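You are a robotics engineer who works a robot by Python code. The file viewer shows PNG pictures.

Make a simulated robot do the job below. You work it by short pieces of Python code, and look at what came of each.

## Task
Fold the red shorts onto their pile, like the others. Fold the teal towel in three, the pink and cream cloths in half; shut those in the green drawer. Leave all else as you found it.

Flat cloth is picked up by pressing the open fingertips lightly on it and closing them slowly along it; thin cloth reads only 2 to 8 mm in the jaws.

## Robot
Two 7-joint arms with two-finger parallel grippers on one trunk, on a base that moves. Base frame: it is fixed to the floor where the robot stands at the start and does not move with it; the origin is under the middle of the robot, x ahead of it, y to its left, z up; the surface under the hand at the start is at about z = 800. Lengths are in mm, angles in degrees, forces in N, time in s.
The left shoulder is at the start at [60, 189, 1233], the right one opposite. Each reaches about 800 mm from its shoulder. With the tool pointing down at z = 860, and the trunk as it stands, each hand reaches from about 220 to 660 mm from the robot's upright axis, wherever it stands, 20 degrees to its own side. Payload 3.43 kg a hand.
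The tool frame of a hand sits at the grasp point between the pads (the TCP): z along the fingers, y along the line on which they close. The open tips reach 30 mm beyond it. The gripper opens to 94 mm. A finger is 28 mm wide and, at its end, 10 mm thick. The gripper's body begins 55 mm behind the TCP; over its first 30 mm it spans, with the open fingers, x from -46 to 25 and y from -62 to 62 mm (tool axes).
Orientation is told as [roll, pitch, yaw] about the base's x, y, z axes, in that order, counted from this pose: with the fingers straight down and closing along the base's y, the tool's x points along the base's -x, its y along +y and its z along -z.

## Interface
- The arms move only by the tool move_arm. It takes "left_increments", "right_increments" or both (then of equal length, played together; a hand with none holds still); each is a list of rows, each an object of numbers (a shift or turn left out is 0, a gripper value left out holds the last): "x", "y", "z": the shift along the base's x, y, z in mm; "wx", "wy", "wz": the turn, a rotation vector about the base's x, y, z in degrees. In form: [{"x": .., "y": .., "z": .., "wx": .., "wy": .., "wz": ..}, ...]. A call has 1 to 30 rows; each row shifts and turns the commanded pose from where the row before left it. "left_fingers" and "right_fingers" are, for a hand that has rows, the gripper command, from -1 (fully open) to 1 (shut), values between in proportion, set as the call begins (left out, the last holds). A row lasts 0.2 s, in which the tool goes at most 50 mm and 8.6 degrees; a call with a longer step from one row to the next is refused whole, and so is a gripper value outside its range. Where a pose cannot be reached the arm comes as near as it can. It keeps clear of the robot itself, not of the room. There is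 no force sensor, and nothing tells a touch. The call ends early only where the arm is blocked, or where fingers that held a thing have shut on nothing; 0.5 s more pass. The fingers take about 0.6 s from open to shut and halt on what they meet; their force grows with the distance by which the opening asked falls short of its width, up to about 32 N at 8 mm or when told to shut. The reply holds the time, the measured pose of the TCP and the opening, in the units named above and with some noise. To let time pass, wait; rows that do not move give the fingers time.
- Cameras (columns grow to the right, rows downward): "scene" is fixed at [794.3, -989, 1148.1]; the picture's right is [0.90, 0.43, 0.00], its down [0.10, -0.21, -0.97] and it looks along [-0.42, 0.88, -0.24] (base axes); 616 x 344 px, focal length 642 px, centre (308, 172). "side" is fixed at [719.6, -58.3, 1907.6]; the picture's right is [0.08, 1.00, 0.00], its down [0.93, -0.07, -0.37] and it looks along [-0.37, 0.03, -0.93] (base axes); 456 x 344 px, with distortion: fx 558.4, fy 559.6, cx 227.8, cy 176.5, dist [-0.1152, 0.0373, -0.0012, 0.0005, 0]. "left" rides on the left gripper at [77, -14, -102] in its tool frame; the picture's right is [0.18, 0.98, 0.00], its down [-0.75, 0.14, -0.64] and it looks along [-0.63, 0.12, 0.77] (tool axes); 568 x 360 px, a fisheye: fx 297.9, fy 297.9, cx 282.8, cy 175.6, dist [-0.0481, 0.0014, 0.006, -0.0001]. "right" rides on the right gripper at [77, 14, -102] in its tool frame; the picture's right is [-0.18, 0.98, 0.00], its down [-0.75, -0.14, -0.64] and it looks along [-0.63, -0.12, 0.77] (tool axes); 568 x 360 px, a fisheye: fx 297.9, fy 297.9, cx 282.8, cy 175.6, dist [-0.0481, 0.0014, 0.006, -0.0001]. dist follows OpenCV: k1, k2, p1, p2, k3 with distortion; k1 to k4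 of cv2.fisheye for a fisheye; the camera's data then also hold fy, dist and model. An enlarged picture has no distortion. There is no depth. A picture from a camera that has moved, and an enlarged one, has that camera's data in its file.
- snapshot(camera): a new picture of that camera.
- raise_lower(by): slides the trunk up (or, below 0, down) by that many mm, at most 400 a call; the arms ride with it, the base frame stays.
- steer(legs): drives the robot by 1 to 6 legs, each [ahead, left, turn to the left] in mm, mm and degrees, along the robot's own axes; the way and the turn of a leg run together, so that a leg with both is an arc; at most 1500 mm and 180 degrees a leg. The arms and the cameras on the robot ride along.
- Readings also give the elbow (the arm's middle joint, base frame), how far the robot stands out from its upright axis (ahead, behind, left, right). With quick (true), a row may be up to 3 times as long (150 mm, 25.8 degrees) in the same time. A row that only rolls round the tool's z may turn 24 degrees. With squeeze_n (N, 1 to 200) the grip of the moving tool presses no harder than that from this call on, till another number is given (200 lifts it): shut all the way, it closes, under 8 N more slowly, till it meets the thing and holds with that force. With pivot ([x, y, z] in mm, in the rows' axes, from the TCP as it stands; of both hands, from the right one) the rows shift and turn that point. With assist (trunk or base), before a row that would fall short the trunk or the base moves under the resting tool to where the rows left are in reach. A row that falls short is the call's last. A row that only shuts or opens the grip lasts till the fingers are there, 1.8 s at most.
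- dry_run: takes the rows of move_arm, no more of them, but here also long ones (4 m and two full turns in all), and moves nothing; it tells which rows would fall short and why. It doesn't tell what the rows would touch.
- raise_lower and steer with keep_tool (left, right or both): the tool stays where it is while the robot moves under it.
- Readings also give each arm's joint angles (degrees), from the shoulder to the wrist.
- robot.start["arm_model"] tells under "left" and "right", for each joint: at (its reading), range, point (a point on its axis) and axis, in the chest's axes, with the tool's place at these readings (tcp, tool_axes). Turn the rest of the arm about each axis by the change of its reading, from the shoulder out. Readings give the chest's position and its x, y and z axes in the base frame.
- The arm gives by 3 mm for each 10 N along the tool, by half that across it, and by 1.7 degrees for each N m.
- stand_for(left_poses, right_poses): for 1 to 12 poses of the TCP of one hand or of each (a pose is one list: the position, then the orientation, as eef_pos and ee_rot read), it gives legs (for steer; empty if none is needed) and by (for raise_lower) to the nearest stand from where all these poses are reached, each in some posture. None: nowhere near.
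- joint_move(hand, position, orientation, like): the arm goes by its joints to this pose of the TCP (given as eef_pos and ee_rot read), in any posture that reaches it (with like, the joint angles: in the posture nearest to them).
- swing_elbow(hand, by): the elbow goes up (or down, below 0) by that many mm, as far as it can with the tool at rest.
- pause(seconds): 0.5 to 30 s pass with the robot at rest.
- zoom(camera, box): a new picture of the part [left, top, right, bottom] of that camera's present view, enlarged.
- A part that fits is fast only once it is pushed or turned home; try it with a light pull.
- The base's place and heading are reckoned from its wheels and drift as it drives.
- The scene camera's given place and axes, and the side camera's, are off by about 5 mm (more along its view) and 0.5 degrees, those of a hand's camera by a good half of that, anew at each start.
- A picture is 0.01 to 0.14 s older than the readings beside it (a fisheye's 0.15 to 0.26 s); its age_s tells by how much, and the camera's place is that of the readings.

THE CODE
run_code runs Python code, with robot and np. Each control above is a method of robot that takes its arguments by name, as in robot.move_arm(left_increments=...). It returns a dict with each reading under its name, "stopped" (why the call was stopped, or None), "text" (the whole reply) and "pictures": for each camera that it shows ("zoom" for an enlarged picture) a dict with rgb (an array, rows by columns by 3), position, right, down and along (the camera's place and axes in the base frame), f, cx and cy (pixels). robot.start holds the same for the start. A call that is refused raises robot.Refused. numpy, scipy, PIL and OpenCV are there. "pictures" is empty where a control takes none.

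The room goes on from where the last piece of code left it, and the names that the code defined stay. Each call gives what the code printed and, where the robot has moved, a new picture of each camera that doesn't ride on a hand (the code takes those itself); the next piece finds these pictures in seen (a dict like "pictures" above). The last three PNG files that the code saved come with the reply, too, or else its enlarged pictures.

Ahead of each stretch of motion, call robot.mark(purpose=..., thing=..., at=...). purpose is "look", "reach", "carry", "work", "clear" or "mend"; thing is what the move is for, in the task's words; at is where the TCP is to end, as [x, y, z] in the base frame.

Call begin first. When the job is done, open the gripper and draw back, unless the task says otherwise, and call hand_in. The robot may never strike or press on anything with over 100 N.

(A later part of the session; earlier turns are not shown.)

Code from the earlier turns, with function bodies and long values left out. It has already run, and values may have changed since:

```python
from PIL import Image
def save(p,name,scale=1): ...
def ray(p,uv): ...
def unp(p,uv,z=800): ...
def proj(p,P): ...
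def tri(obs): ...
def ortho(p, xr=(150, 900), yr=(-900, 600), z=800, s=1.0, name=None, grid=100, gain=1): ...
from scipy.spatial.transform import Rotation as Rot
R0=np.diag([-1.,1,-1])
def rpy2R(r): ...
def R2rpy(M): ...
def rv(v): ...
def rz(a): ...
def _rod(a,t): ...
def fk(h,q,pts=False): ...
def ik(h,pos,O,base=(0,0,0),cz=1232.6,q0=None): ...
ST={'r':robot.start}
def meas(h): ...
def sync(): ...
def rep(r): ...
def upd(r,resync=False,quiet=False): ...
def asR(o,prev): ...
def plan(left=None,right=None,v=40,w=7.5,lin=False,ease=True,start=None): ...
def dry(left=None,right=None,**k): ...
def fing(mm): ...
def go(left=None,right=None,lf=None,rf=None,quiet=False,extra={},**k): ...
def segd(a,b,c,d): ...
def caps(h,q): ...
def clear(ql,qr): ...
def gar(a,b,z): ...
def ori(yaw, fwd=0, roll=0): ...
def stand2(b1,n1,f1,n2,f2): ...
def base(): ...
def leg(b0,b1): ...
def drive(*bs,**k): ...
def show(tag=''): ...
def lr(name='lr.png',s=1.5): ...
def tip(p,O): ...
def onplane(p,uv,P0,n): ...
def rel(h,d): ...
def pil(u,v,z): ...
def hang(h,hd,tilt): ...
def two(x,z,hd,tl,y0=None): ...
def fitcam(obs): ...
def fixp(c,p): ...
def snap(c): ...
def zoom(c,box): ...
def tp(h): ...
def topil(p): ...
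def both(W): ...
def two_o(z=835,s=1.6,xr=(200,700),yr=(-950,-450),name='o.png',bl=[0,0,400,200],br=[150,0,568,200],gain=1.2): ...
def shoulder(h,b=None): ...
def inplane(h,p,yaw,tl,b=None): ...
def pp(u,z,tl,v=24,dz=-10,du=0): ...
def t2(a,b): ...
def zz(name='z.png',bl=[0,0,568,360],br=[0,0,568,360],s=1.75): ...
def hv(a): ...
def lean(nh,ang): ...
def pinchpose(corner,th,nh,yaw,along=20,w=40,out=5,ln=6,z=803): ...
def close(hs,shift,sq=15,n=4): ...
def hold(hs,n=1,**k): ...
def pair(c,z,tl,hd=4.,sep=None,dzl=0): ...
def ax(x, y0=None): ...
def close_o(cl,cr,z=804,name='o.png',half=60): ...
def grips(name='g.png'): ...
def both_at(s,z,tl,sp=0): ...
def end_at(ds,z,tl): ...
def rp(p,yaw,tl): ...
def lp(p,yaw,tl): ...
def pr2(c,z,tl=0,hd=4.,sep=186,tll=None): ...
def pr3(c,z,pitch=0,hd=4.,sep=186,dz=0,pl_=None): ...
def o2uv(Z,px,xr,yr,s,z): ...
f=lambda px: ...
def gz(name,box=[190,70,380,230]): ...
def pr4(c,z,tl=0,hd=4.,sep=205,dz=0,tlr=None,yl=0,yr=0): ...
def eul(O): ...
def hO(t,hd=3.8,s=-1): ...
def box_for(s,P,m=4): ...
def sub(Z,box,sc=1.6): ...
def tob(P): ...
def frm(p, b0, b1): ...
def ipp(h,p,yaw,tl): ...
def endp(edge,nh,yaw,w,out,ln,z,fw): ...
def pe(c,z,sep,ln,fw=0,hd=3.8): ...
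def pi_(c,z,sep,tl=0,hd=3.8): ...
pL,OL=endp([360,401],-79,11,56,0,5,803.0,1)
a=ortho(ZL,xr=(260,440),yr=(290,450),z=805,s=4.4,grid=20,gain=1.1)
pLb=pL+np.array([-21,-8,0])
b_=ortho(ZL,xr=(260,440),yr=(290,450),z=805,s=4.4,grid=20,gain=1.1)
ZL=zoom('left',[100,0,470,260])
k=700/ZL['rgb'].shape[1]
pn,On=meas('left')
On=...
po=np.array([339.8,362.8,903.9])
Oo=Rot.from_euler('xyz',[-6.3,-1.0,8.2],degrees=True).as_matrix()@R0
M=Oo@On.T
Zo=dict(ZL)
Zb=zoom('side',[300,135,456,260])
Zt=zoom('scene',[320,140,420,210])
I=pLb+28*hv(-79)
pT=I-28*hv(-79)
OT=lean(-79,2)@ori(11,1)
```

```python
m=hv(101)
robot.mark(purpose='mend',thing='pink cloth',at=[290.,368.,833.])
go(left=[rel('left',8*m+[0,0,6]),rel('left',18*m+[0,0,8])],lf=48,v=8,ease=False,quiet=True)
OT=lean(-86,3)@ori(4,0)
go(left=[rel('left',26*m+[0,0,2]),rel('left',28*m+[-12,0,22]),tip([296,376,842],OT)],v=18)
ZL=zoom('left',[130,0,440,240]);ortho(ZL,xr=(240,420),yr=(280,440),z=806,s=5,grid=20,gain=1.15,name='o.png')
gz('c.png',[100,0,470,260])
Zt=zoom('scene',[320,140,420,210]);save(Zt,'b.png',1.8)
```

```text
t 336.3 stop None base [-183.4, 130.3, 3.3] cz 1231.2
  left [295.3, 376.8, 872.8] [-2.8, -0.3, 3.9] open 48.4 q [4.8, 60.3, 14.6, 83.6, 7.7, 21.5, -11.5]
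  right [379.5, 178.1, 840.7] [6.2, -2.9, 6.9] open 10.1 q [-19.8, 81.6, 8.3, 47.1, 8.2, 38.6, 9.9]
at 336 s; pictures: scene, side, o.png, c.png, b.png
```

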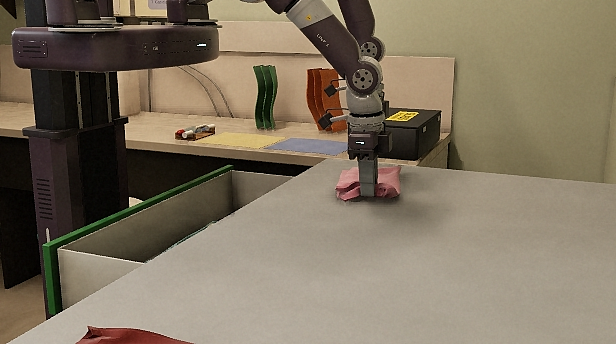

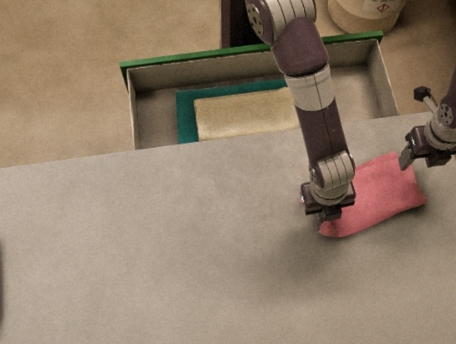

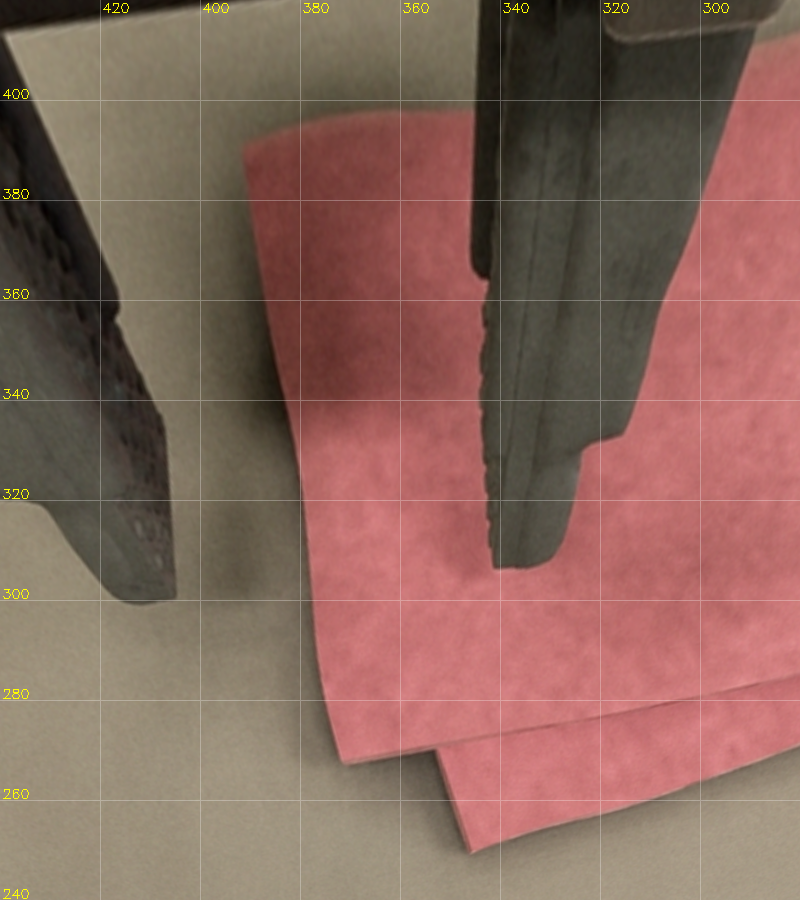

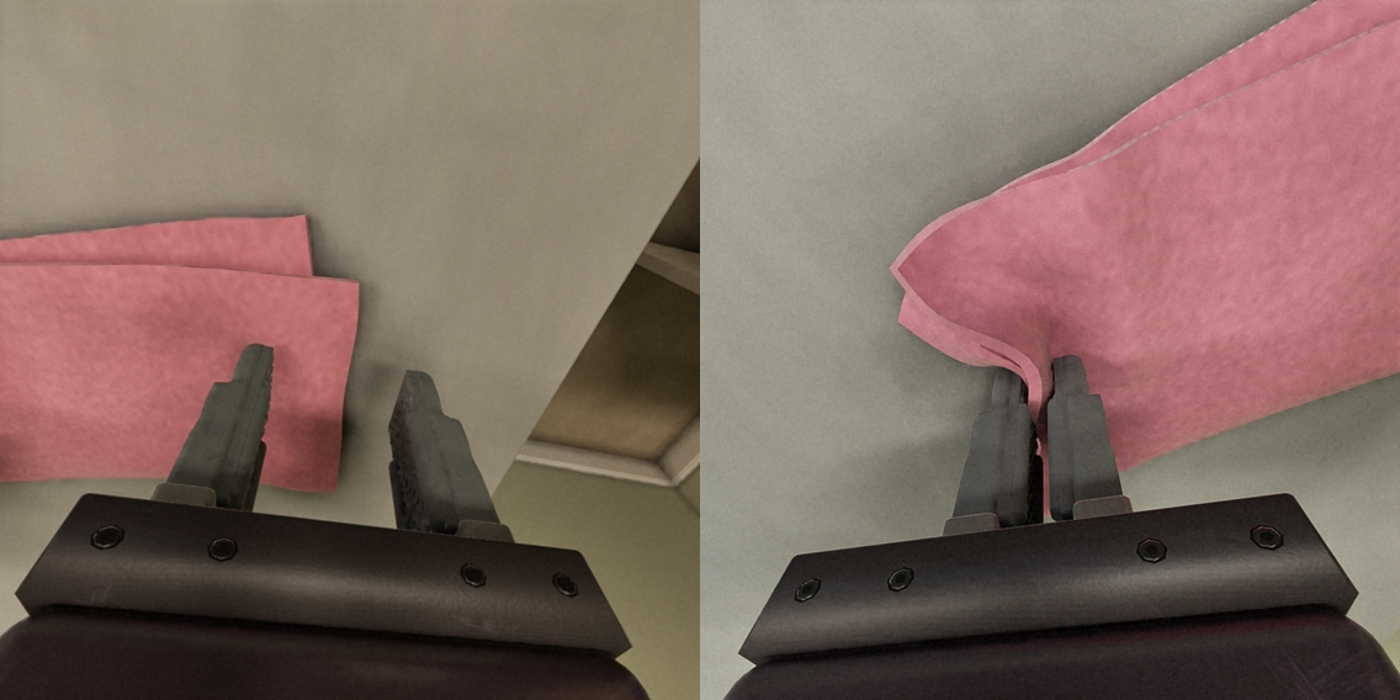

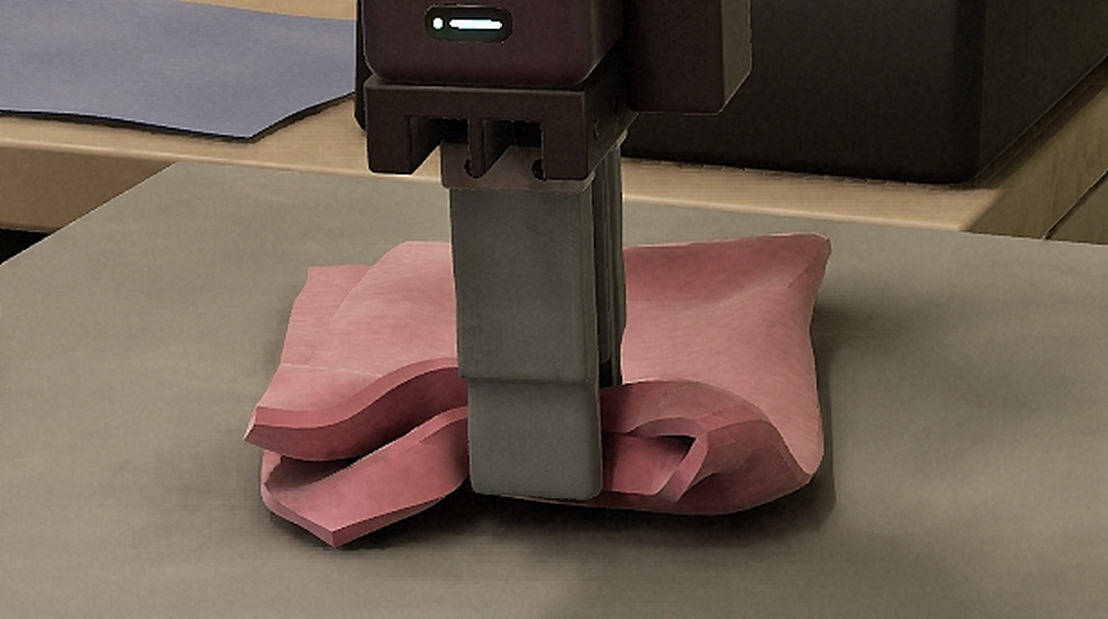

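```python
pT,OT=pinchpose(np.array([268.,372.]),12,-78,12,along=12,w=32,out=4,ln=7,z=802.0)
go(left=[tip(pT+[0,0,14],OT),tip(pT,OT)],lf=32,v=13,quiet=True);show('down');print(tp('left'))
Za=zoom('left',[170,40,400,230]);
close(['left'],{'left':10*hv(-78)},n=2,sq=25);print(tp('left'))
Zb=zoom('left',[170,40,400,230])
Image.fromarray(np.hstack([Za['rgb'],Zb['rgb']]).astype('uint8')).resize((1400,700)).save('c.png')
```

```text
down l: cmd [281.5 366.3 831.8] meas [281.4, 365.3, 836.2] rot [-6.9, 0.0, 12.0] op 31.9 | r: cmd [379.8 178.9 840.8] meas [378.9, 177.9, 841.3] rot [6.2, -3.0, 6.9] op 10.1 |
[282.1 361.8 806.4]
closed l: cmd [283.6 356.6 831.8] meas [284.3, 355.7, 836.3] rot [-7.2, -0.3, 12.2] op 7.0 | r: cmd [379.8 178.9 840.8] meas [379.2, 177.8, 840.8] rot [6.2, -2.9, 6.9] op 10.1 |
[285.2 352.1 806.5]
at 339 s; pictures: scene, side, c.png
```

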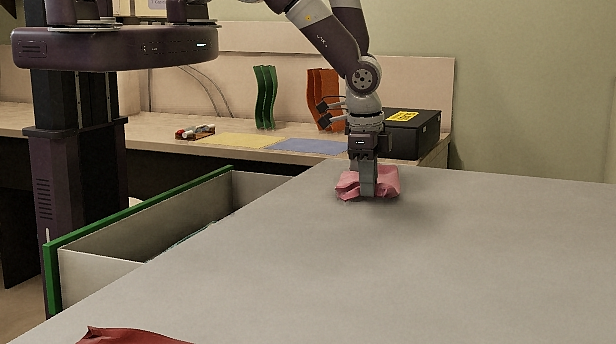

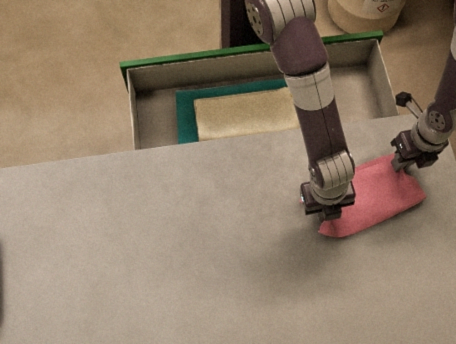

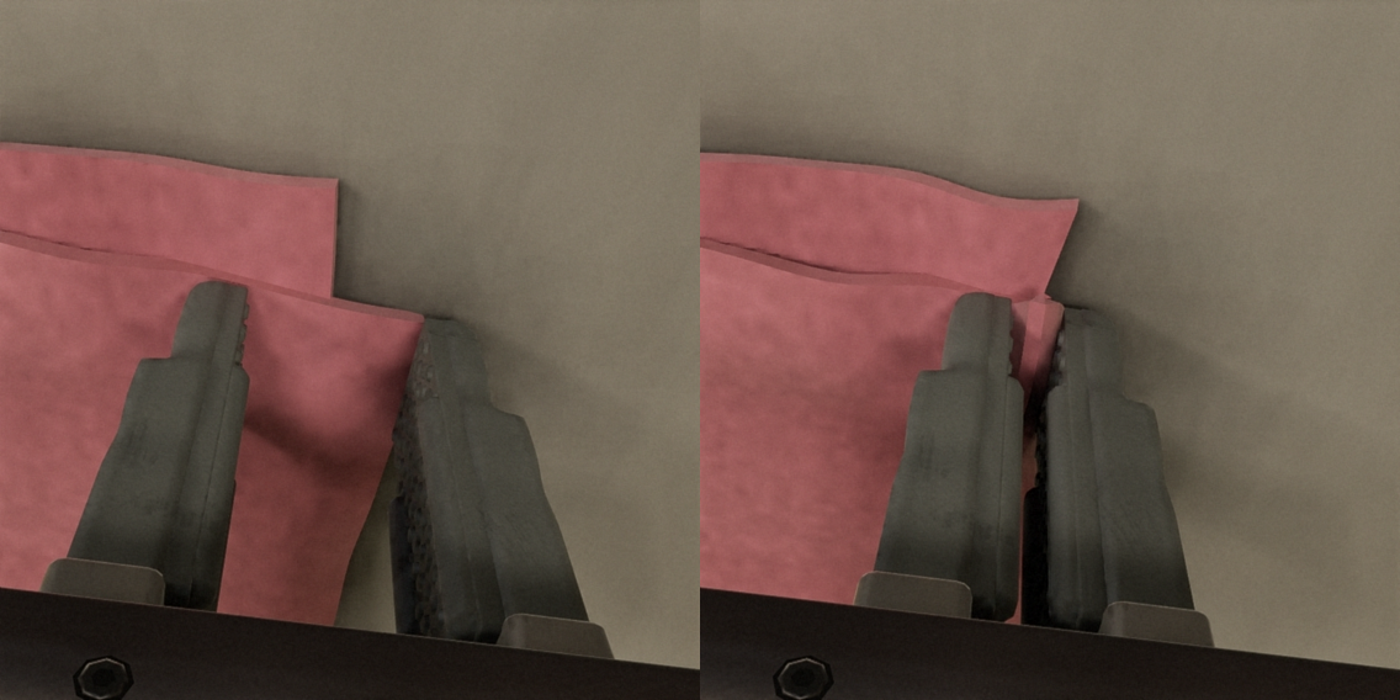

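```python
W=[tip([291,350,830],lean(-78,6)@ori(12,0)),tip([312,347,868],lean(-78,3)@ori(13,-5)),tip([332,344,898],ori(14,-8))]
r=dry(left=W,v=20)
if 'every row' in r['text']:
    go(left=W,lf=0,v=20,extra=dict(squeeze_n=200))
    ZL=zoom('left',[100,0,470,260]);save(ZL,'c.png',1.3)
    ortho(zoom('left',[60,0,508,300]),xr=(220,440),yr=(200,440),z=804,s=4,grid=20,gain=1.15,name='o.png')
    Zt=zoom('scene',[310,115,440,210]);save(Zt,'b.png',1.8)
```

```text
7 rows: every row is in reach
t 340.6 stop None base [-183.4, 130.4, 3.3] cz 1231.3
  left [335.2, 343.5, 928.7] [0.3, 7.9, 14.2] open 6.7 q [-0.6, 63.6, 5.6, 72.8, 1.8, 45.5, 10.0]
  right [379.7, 177.9, 840.5] [6.2, -2.9, 6.9] open 10.1 q [-19.8, 81.6, 8.4, 47.1, 8.2, 38.5, 9.9]
at 341 s; pictures: scene, side, c.png, o.png, b.png
```

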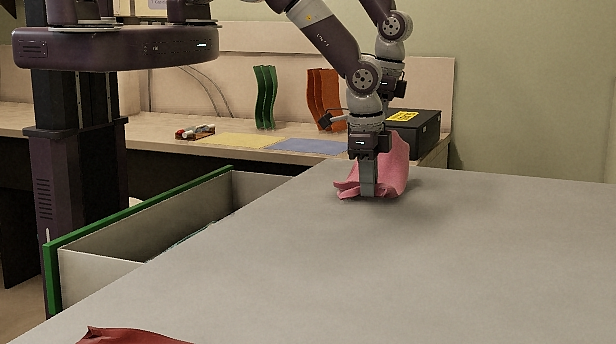

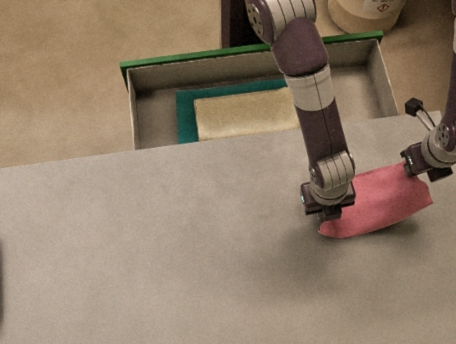

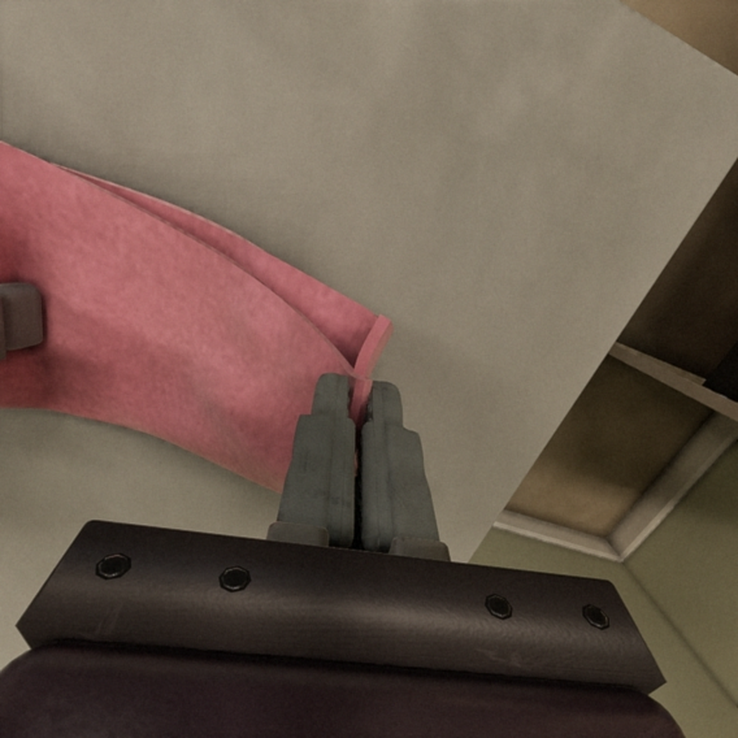

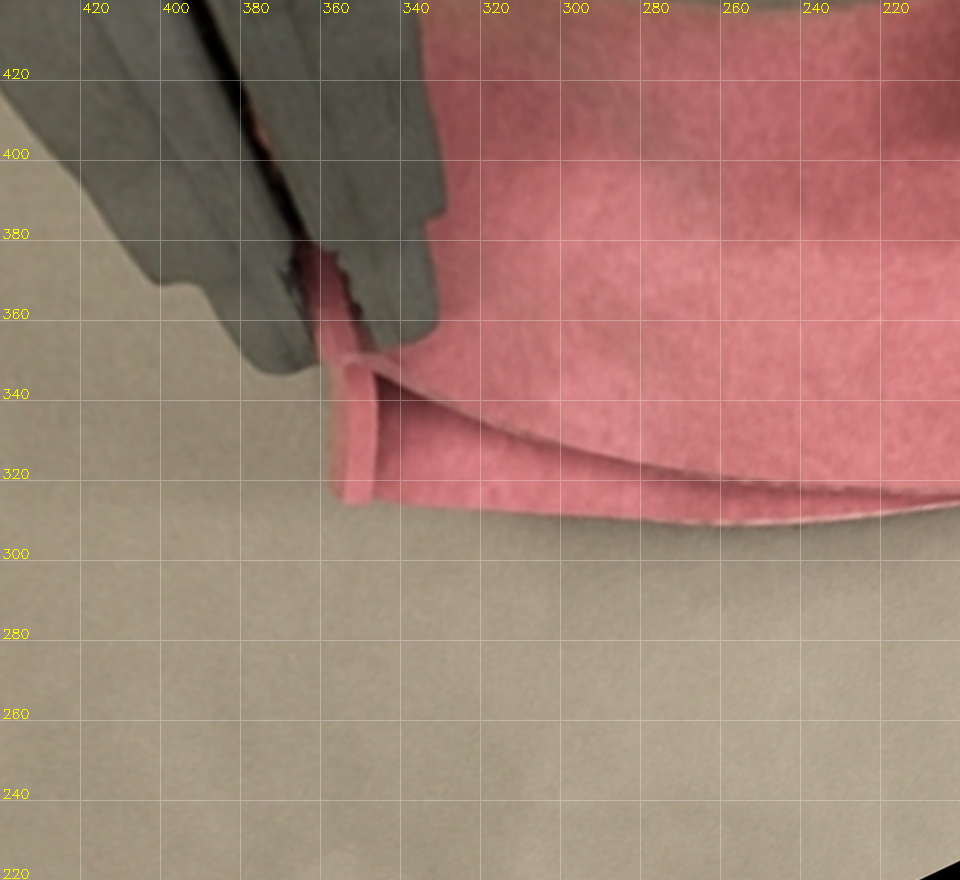

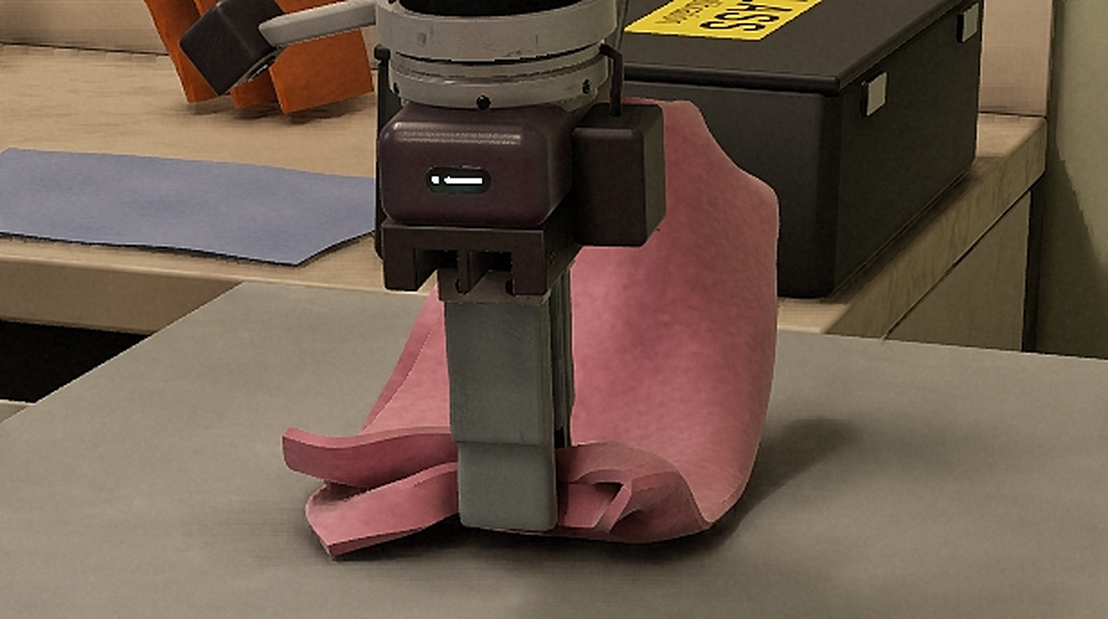

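```python
W=[tip([312,345,866],lean(-78,3)@ori(13,-4)),tip([293,344,836],lean(-78,5)@ori(13,0))]
go(left=W,v=20,quiet=True)
Za=zoom('left',[170,40,400,230])
hold(['left'],1,left_fingers=fing(12));show('eased')
Zb=zoom('left',[170,40,400,230])
Image.fromarray(np.hstack([Za['rgb'],Zb['rgb']]).astype('uint8')).resize((1400,700)).save('c.png')
Zs=zoom('side',[370,130,456,220]);save(Zs,'a.png',1.6)
```

```text
eased l: cmd [292.5 346.6 865.9] meas [292.3, 346.0, 866.0] rot [-5.1, -0.1, 13.0] op 11.8 | r: cmd [379.8 178.9 840.8] meas [379.7, 178.1, 840.5] rot [6.1, -2.9, 6.9] op 10.1 |
at 343 s; pictures: scene, side, c.png, a.png
```

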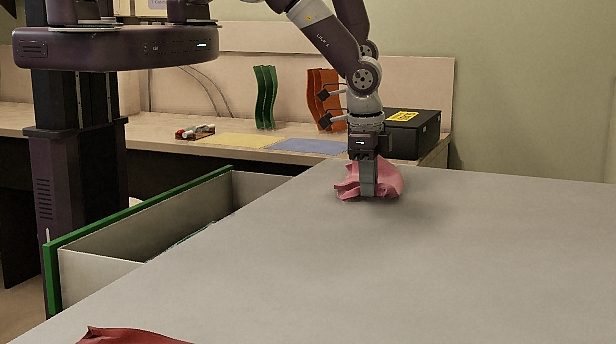

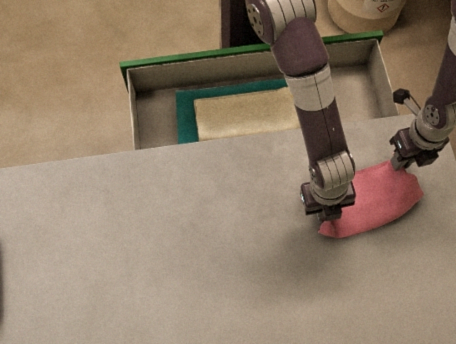

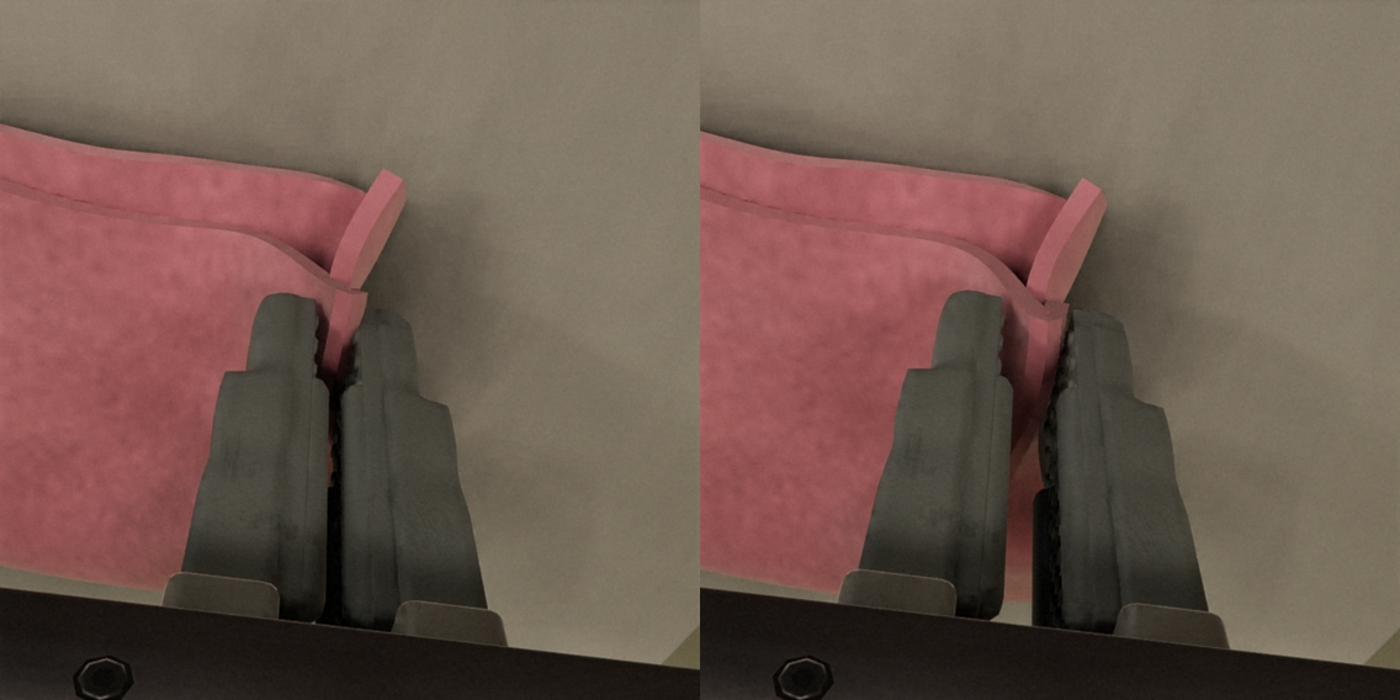

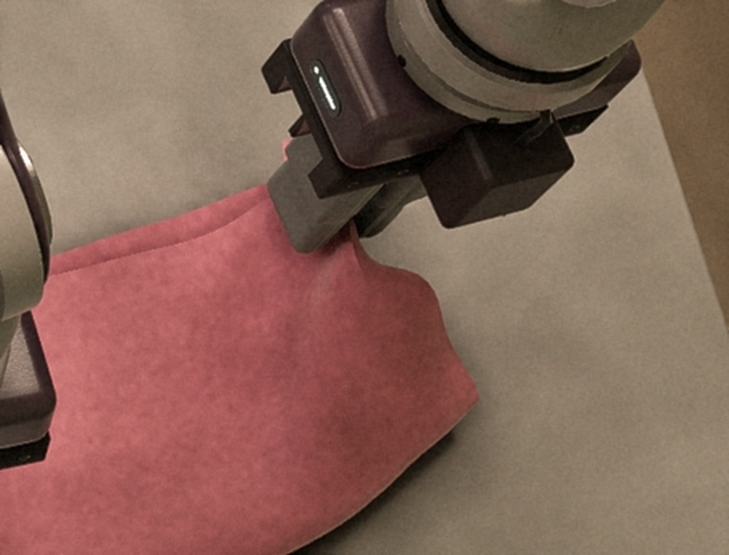

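```python
go(left=[tip([289,350,820],lean(-78,4)@ori(13,0)),tip([287,354,812],lean(-78,3)@ori(13,0))],v=13,ease=False,quiet=True)
m=hv(102)
go(left=[rel('left',8*m+[0,0,0]),rel('left',16*m+[0,0,1])],lf=40,v=8,ease=False,quiet=True)
OT=lean(10,2.5)@ori(-80,0)
go(left=[rel('left',18*m+[0,0,2]),tip([283,392,840],ori(-15)),tip([286,378,842],OT)],v=18)
ZL=zoom('left',[130,0,440,240]);ortho(ZL,xr=(235,415),yr=(290,450),z=806,s=5,grid=20,gain=1.15,name='o.png')
gz('c.png',[100,0,470,260])
```

```text
t 347.8 stop None base [-183.4, 130.3, 3.3] cz 1231.3
  left [284.0, 376.4, 872.3] [2.5, 0.1, -80.2] open 39.8 q [3.5, 56.7, 18.8, 86.5, -0.9, 15.4, -86.3]
  right [379.7, 178.0, 840.5] [6.1, -2.9, 6.9] open 10.1 q [-19.8, 81.6, 8.3, 47.1, 8.1, 38.6, 9.9]
at 348 s; pictures: scene, side, o.png, c.png
```

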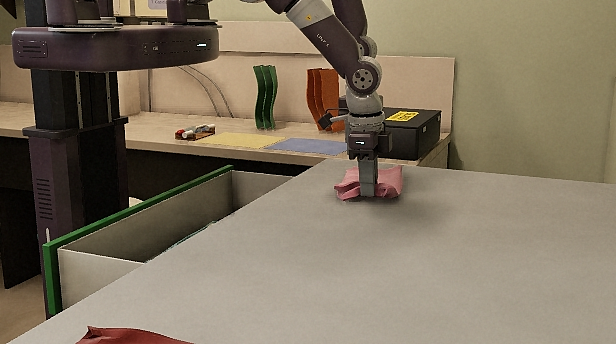

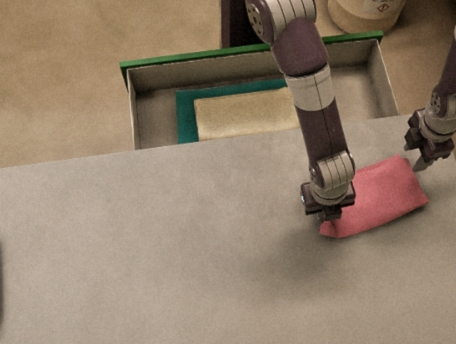

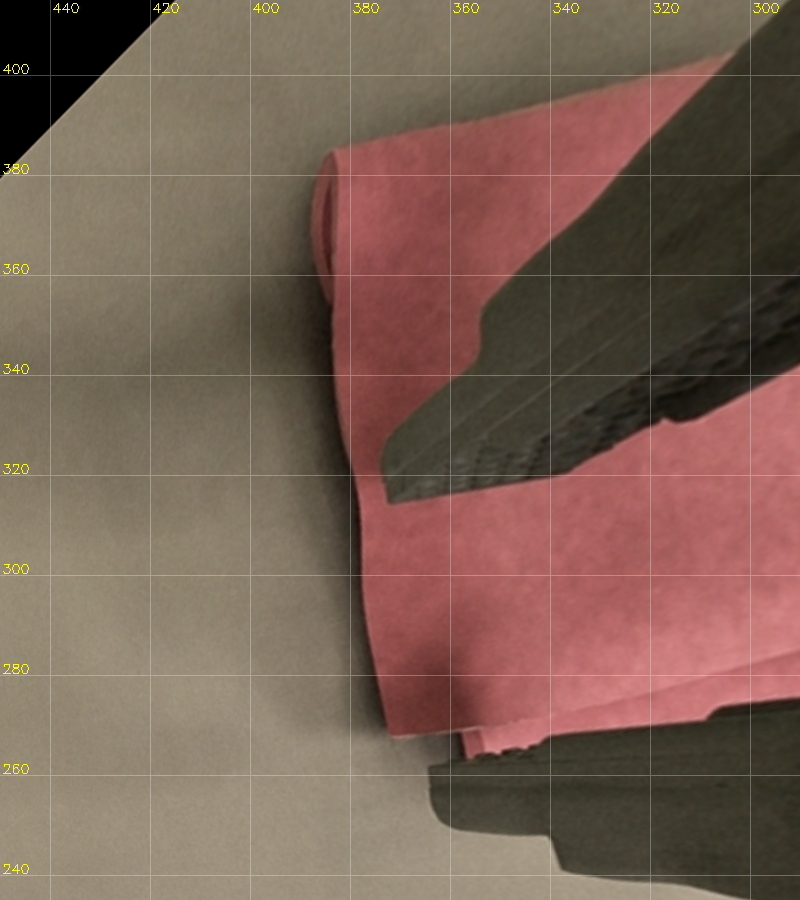

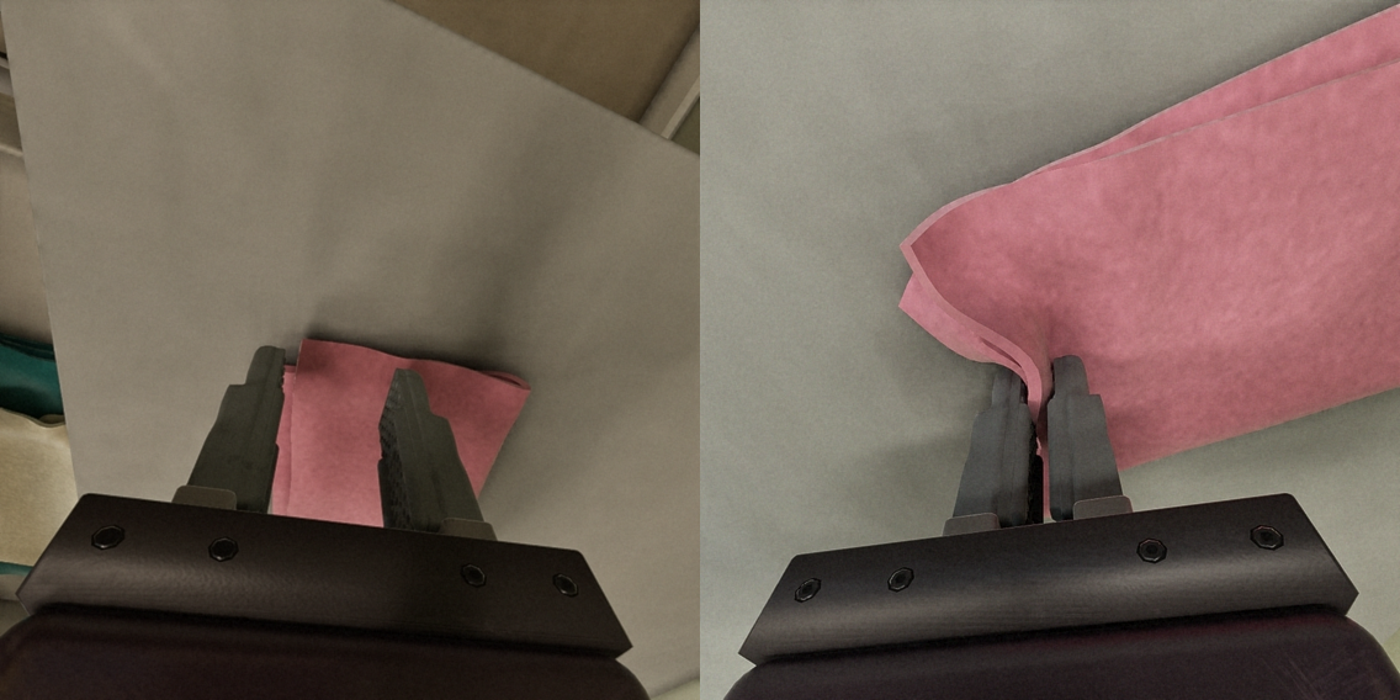

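```python
Zb=zoom('side',[300,135,456,260]);ortho(Zb,xr=(230,470),yr=(120,420),z=806,s=3.4,name='a.png',grid=20,gain=1.2)
Zr=zoom('right',[330,0,568,200]);ortho(Zr,xr=(230,470),yr=(120,420),z=806,s=3.4,name='b.png',grid=20,gain=1.1)
Zs=zoom('side',[385,140,435,190]);ortho(Zs,xr=(235,315),yr=(310,390),z=806,s=9,name='c.png',grid=10,gain=1.3)
```

```text
at 348 s; pictures: a.png, b.png, c.png
```

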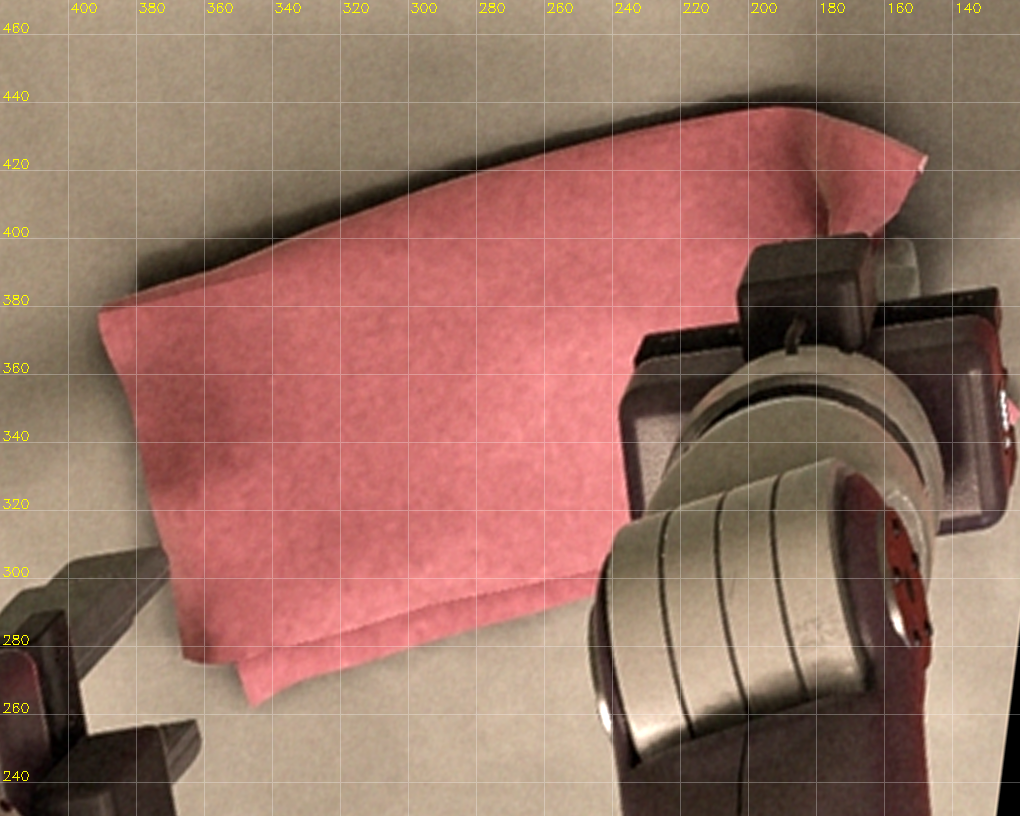

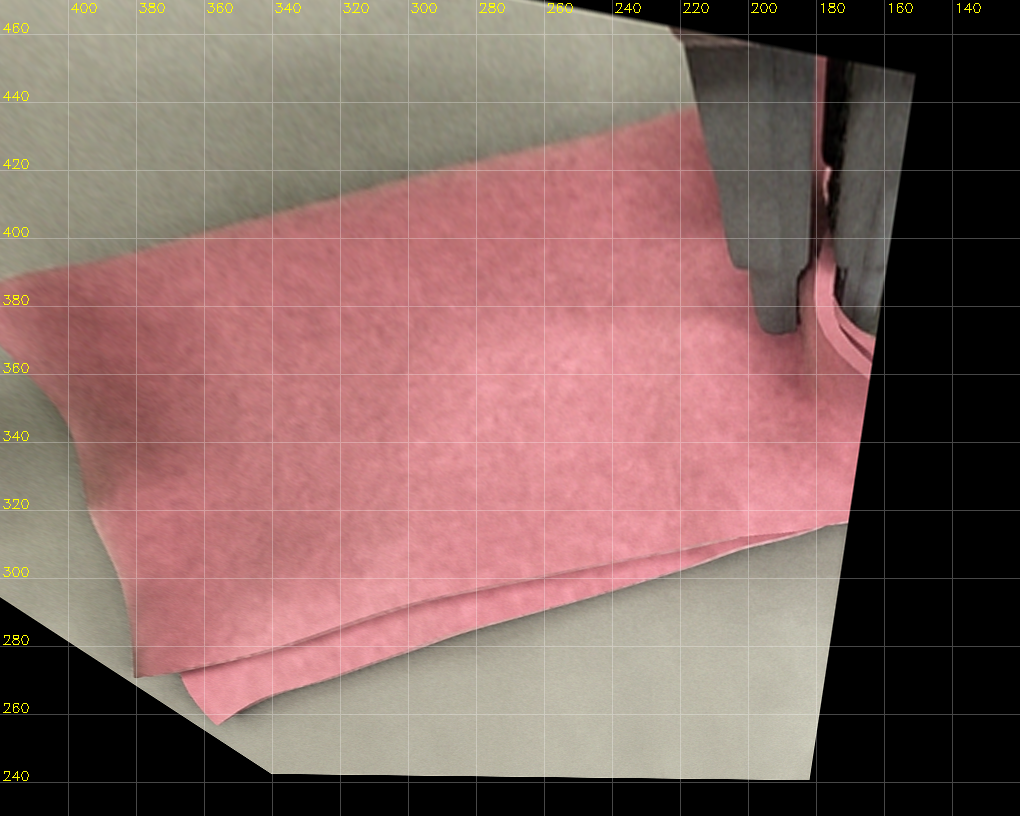

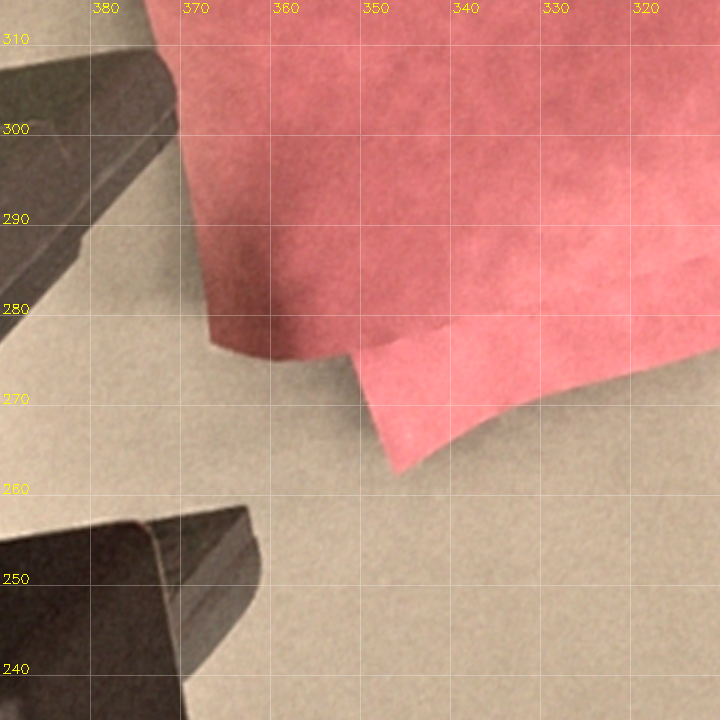

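```python
pT=np.array([276.6,377.6,800.8]);OT=lean(16,3)@ori(-74,0)
robot.mark(purpose='mend',thing='pink cloth',at=[float(x) for x in tip(pT,OT)[0]])
go(left=[tip(pT+[0,0,16],OT),tip(pT,OT)],lf=34,v=14,quiet=True);show('down');print(tp('left'))
Za=zoom('left',[170,40,400,230]);
Image.fromarray(Za['rgb'].astype('uint8')).resize((900,900)).save('c.png')
```

```text
down l: cmd [275.1 377.2 830.8] meas [274.6, 375.8, 835.5] rot [3.4, 0.0, -74.3] op 33.9 | r: cmd [379.8 178.9 840.8] meas [378.9, 177.8, 841.3] rot [6.2, -3.0, 6.9] op 10.1 |
[276.3 376.3 805.6]
at 349 s; pictures: scene, side, c.png
```

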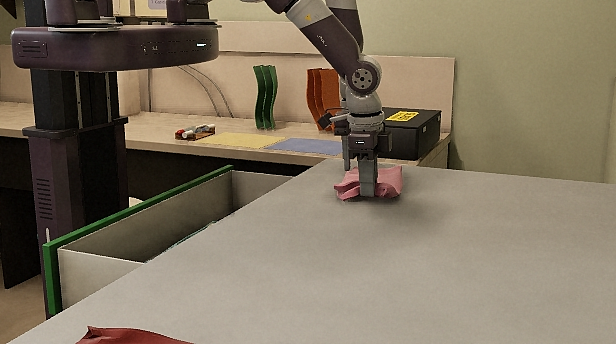

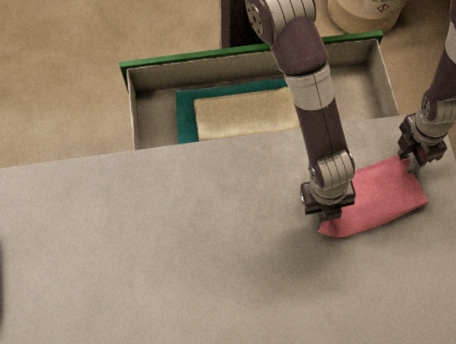

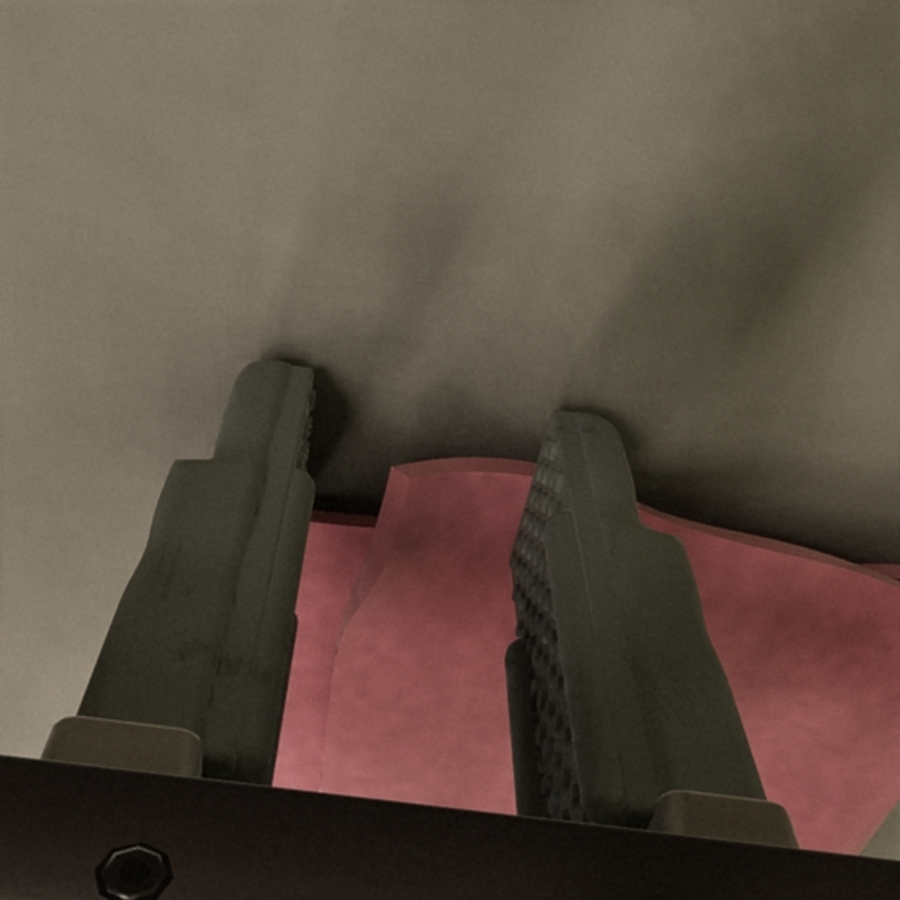

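```python
k=900/Za['rgb'].shape[0]
Pc=unp(Za,np.array([[393,467],[376,516],[315,512],[530,463]])/k,805);t0=tp('left')
print([np.round([(q-t0)@hv(16),(q-t0)@hv(106)],1) for q in Pc])
close(['left'],{'left':9*hv(16)+2*hv(-74)},n=2,sq=25);print(tp('left'))
Za=zoom('left',[170,40,400,230])
if ST['r']['left_opening']>2:
    go(left=[rel('left',[6,-3,28])],lf=0,v=14,extra=dict(squeeze_n=200),quiet=True);show('up')
Zb=zoom('left',[170,40,400,230])
Image.fromarray(np.hstack([Za['rgb'],Zb['rgb']]).astype('uint8')).resize((1400,700)).save('c.png')
```

```text
[array([-7.8, -4. ]), array([ -9.1, -13.4]), array([-18.7, -14. ]), array([13. , -0.3])]
closed l: cmd [284.3 377.7 830.8] meas [284.4, 376.7, 835.6] rot [3.1, -0.4, -74.0] op 3.4 | r: cmd [379.8 178.9 840.8] meas [379.1, 177.8, 840.9] rot [6.2, -3.0, 6.9] op 10.1 |
[286.  376.9 805.6]
up l: cmd [290.3 374.7 858.8] meas [290.1, 373.7, 859.4] rot [3.0, -0.1, -74.0] op 2.8 | r: cmd [379.8 178.9 840.8] meas [379.7, 178.0, 840.6] rot [6.1, -2.9, 6.9] op 10.1 |
at 351 s; pictures: scene, side, c.png
```

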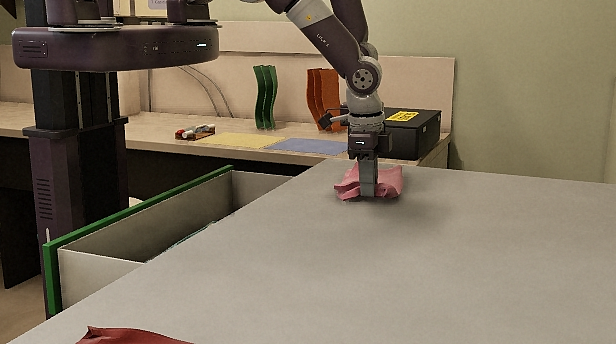

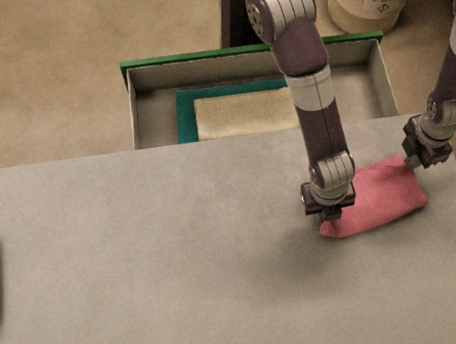

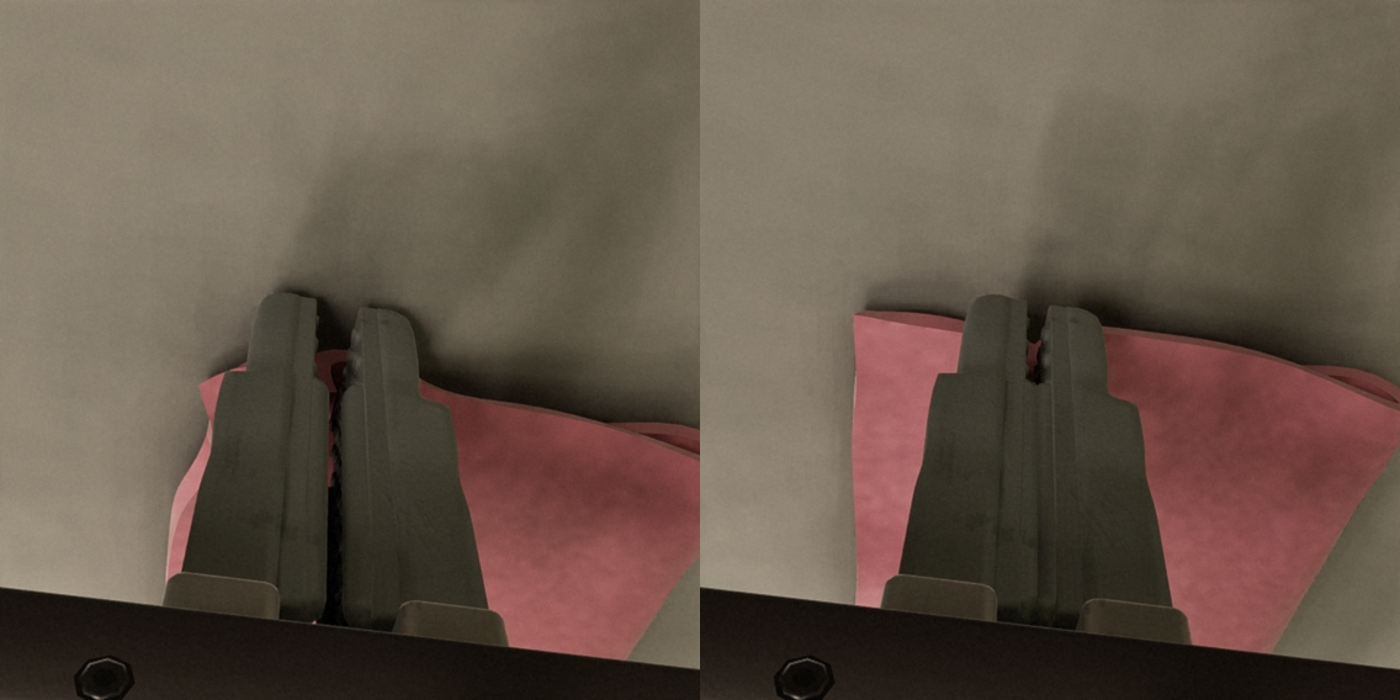

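```python
Zb=zoom('side',[300,135,456,260]);ortho(Zb,xr=(230,470),yr=(120,420),z=806,s=3.4,name='a.png',grid=20,gain=1.2)
Zr=zoom('right',[330,0,568,200]);ortho(Zr,xr=(230,470),yr=(120,420),z=806,s=3.4,name='b.png',grid=20,gain=1.1)
ZL=zoom('left',[130,0,440,240]);ortho(ZL,xr=(235,415),yr=(290,450),z=806,s=5,grid=20,gain=1.15,name='o.png')
```

```text
at 351 s; pictures: a.png, b.png, o.png
```

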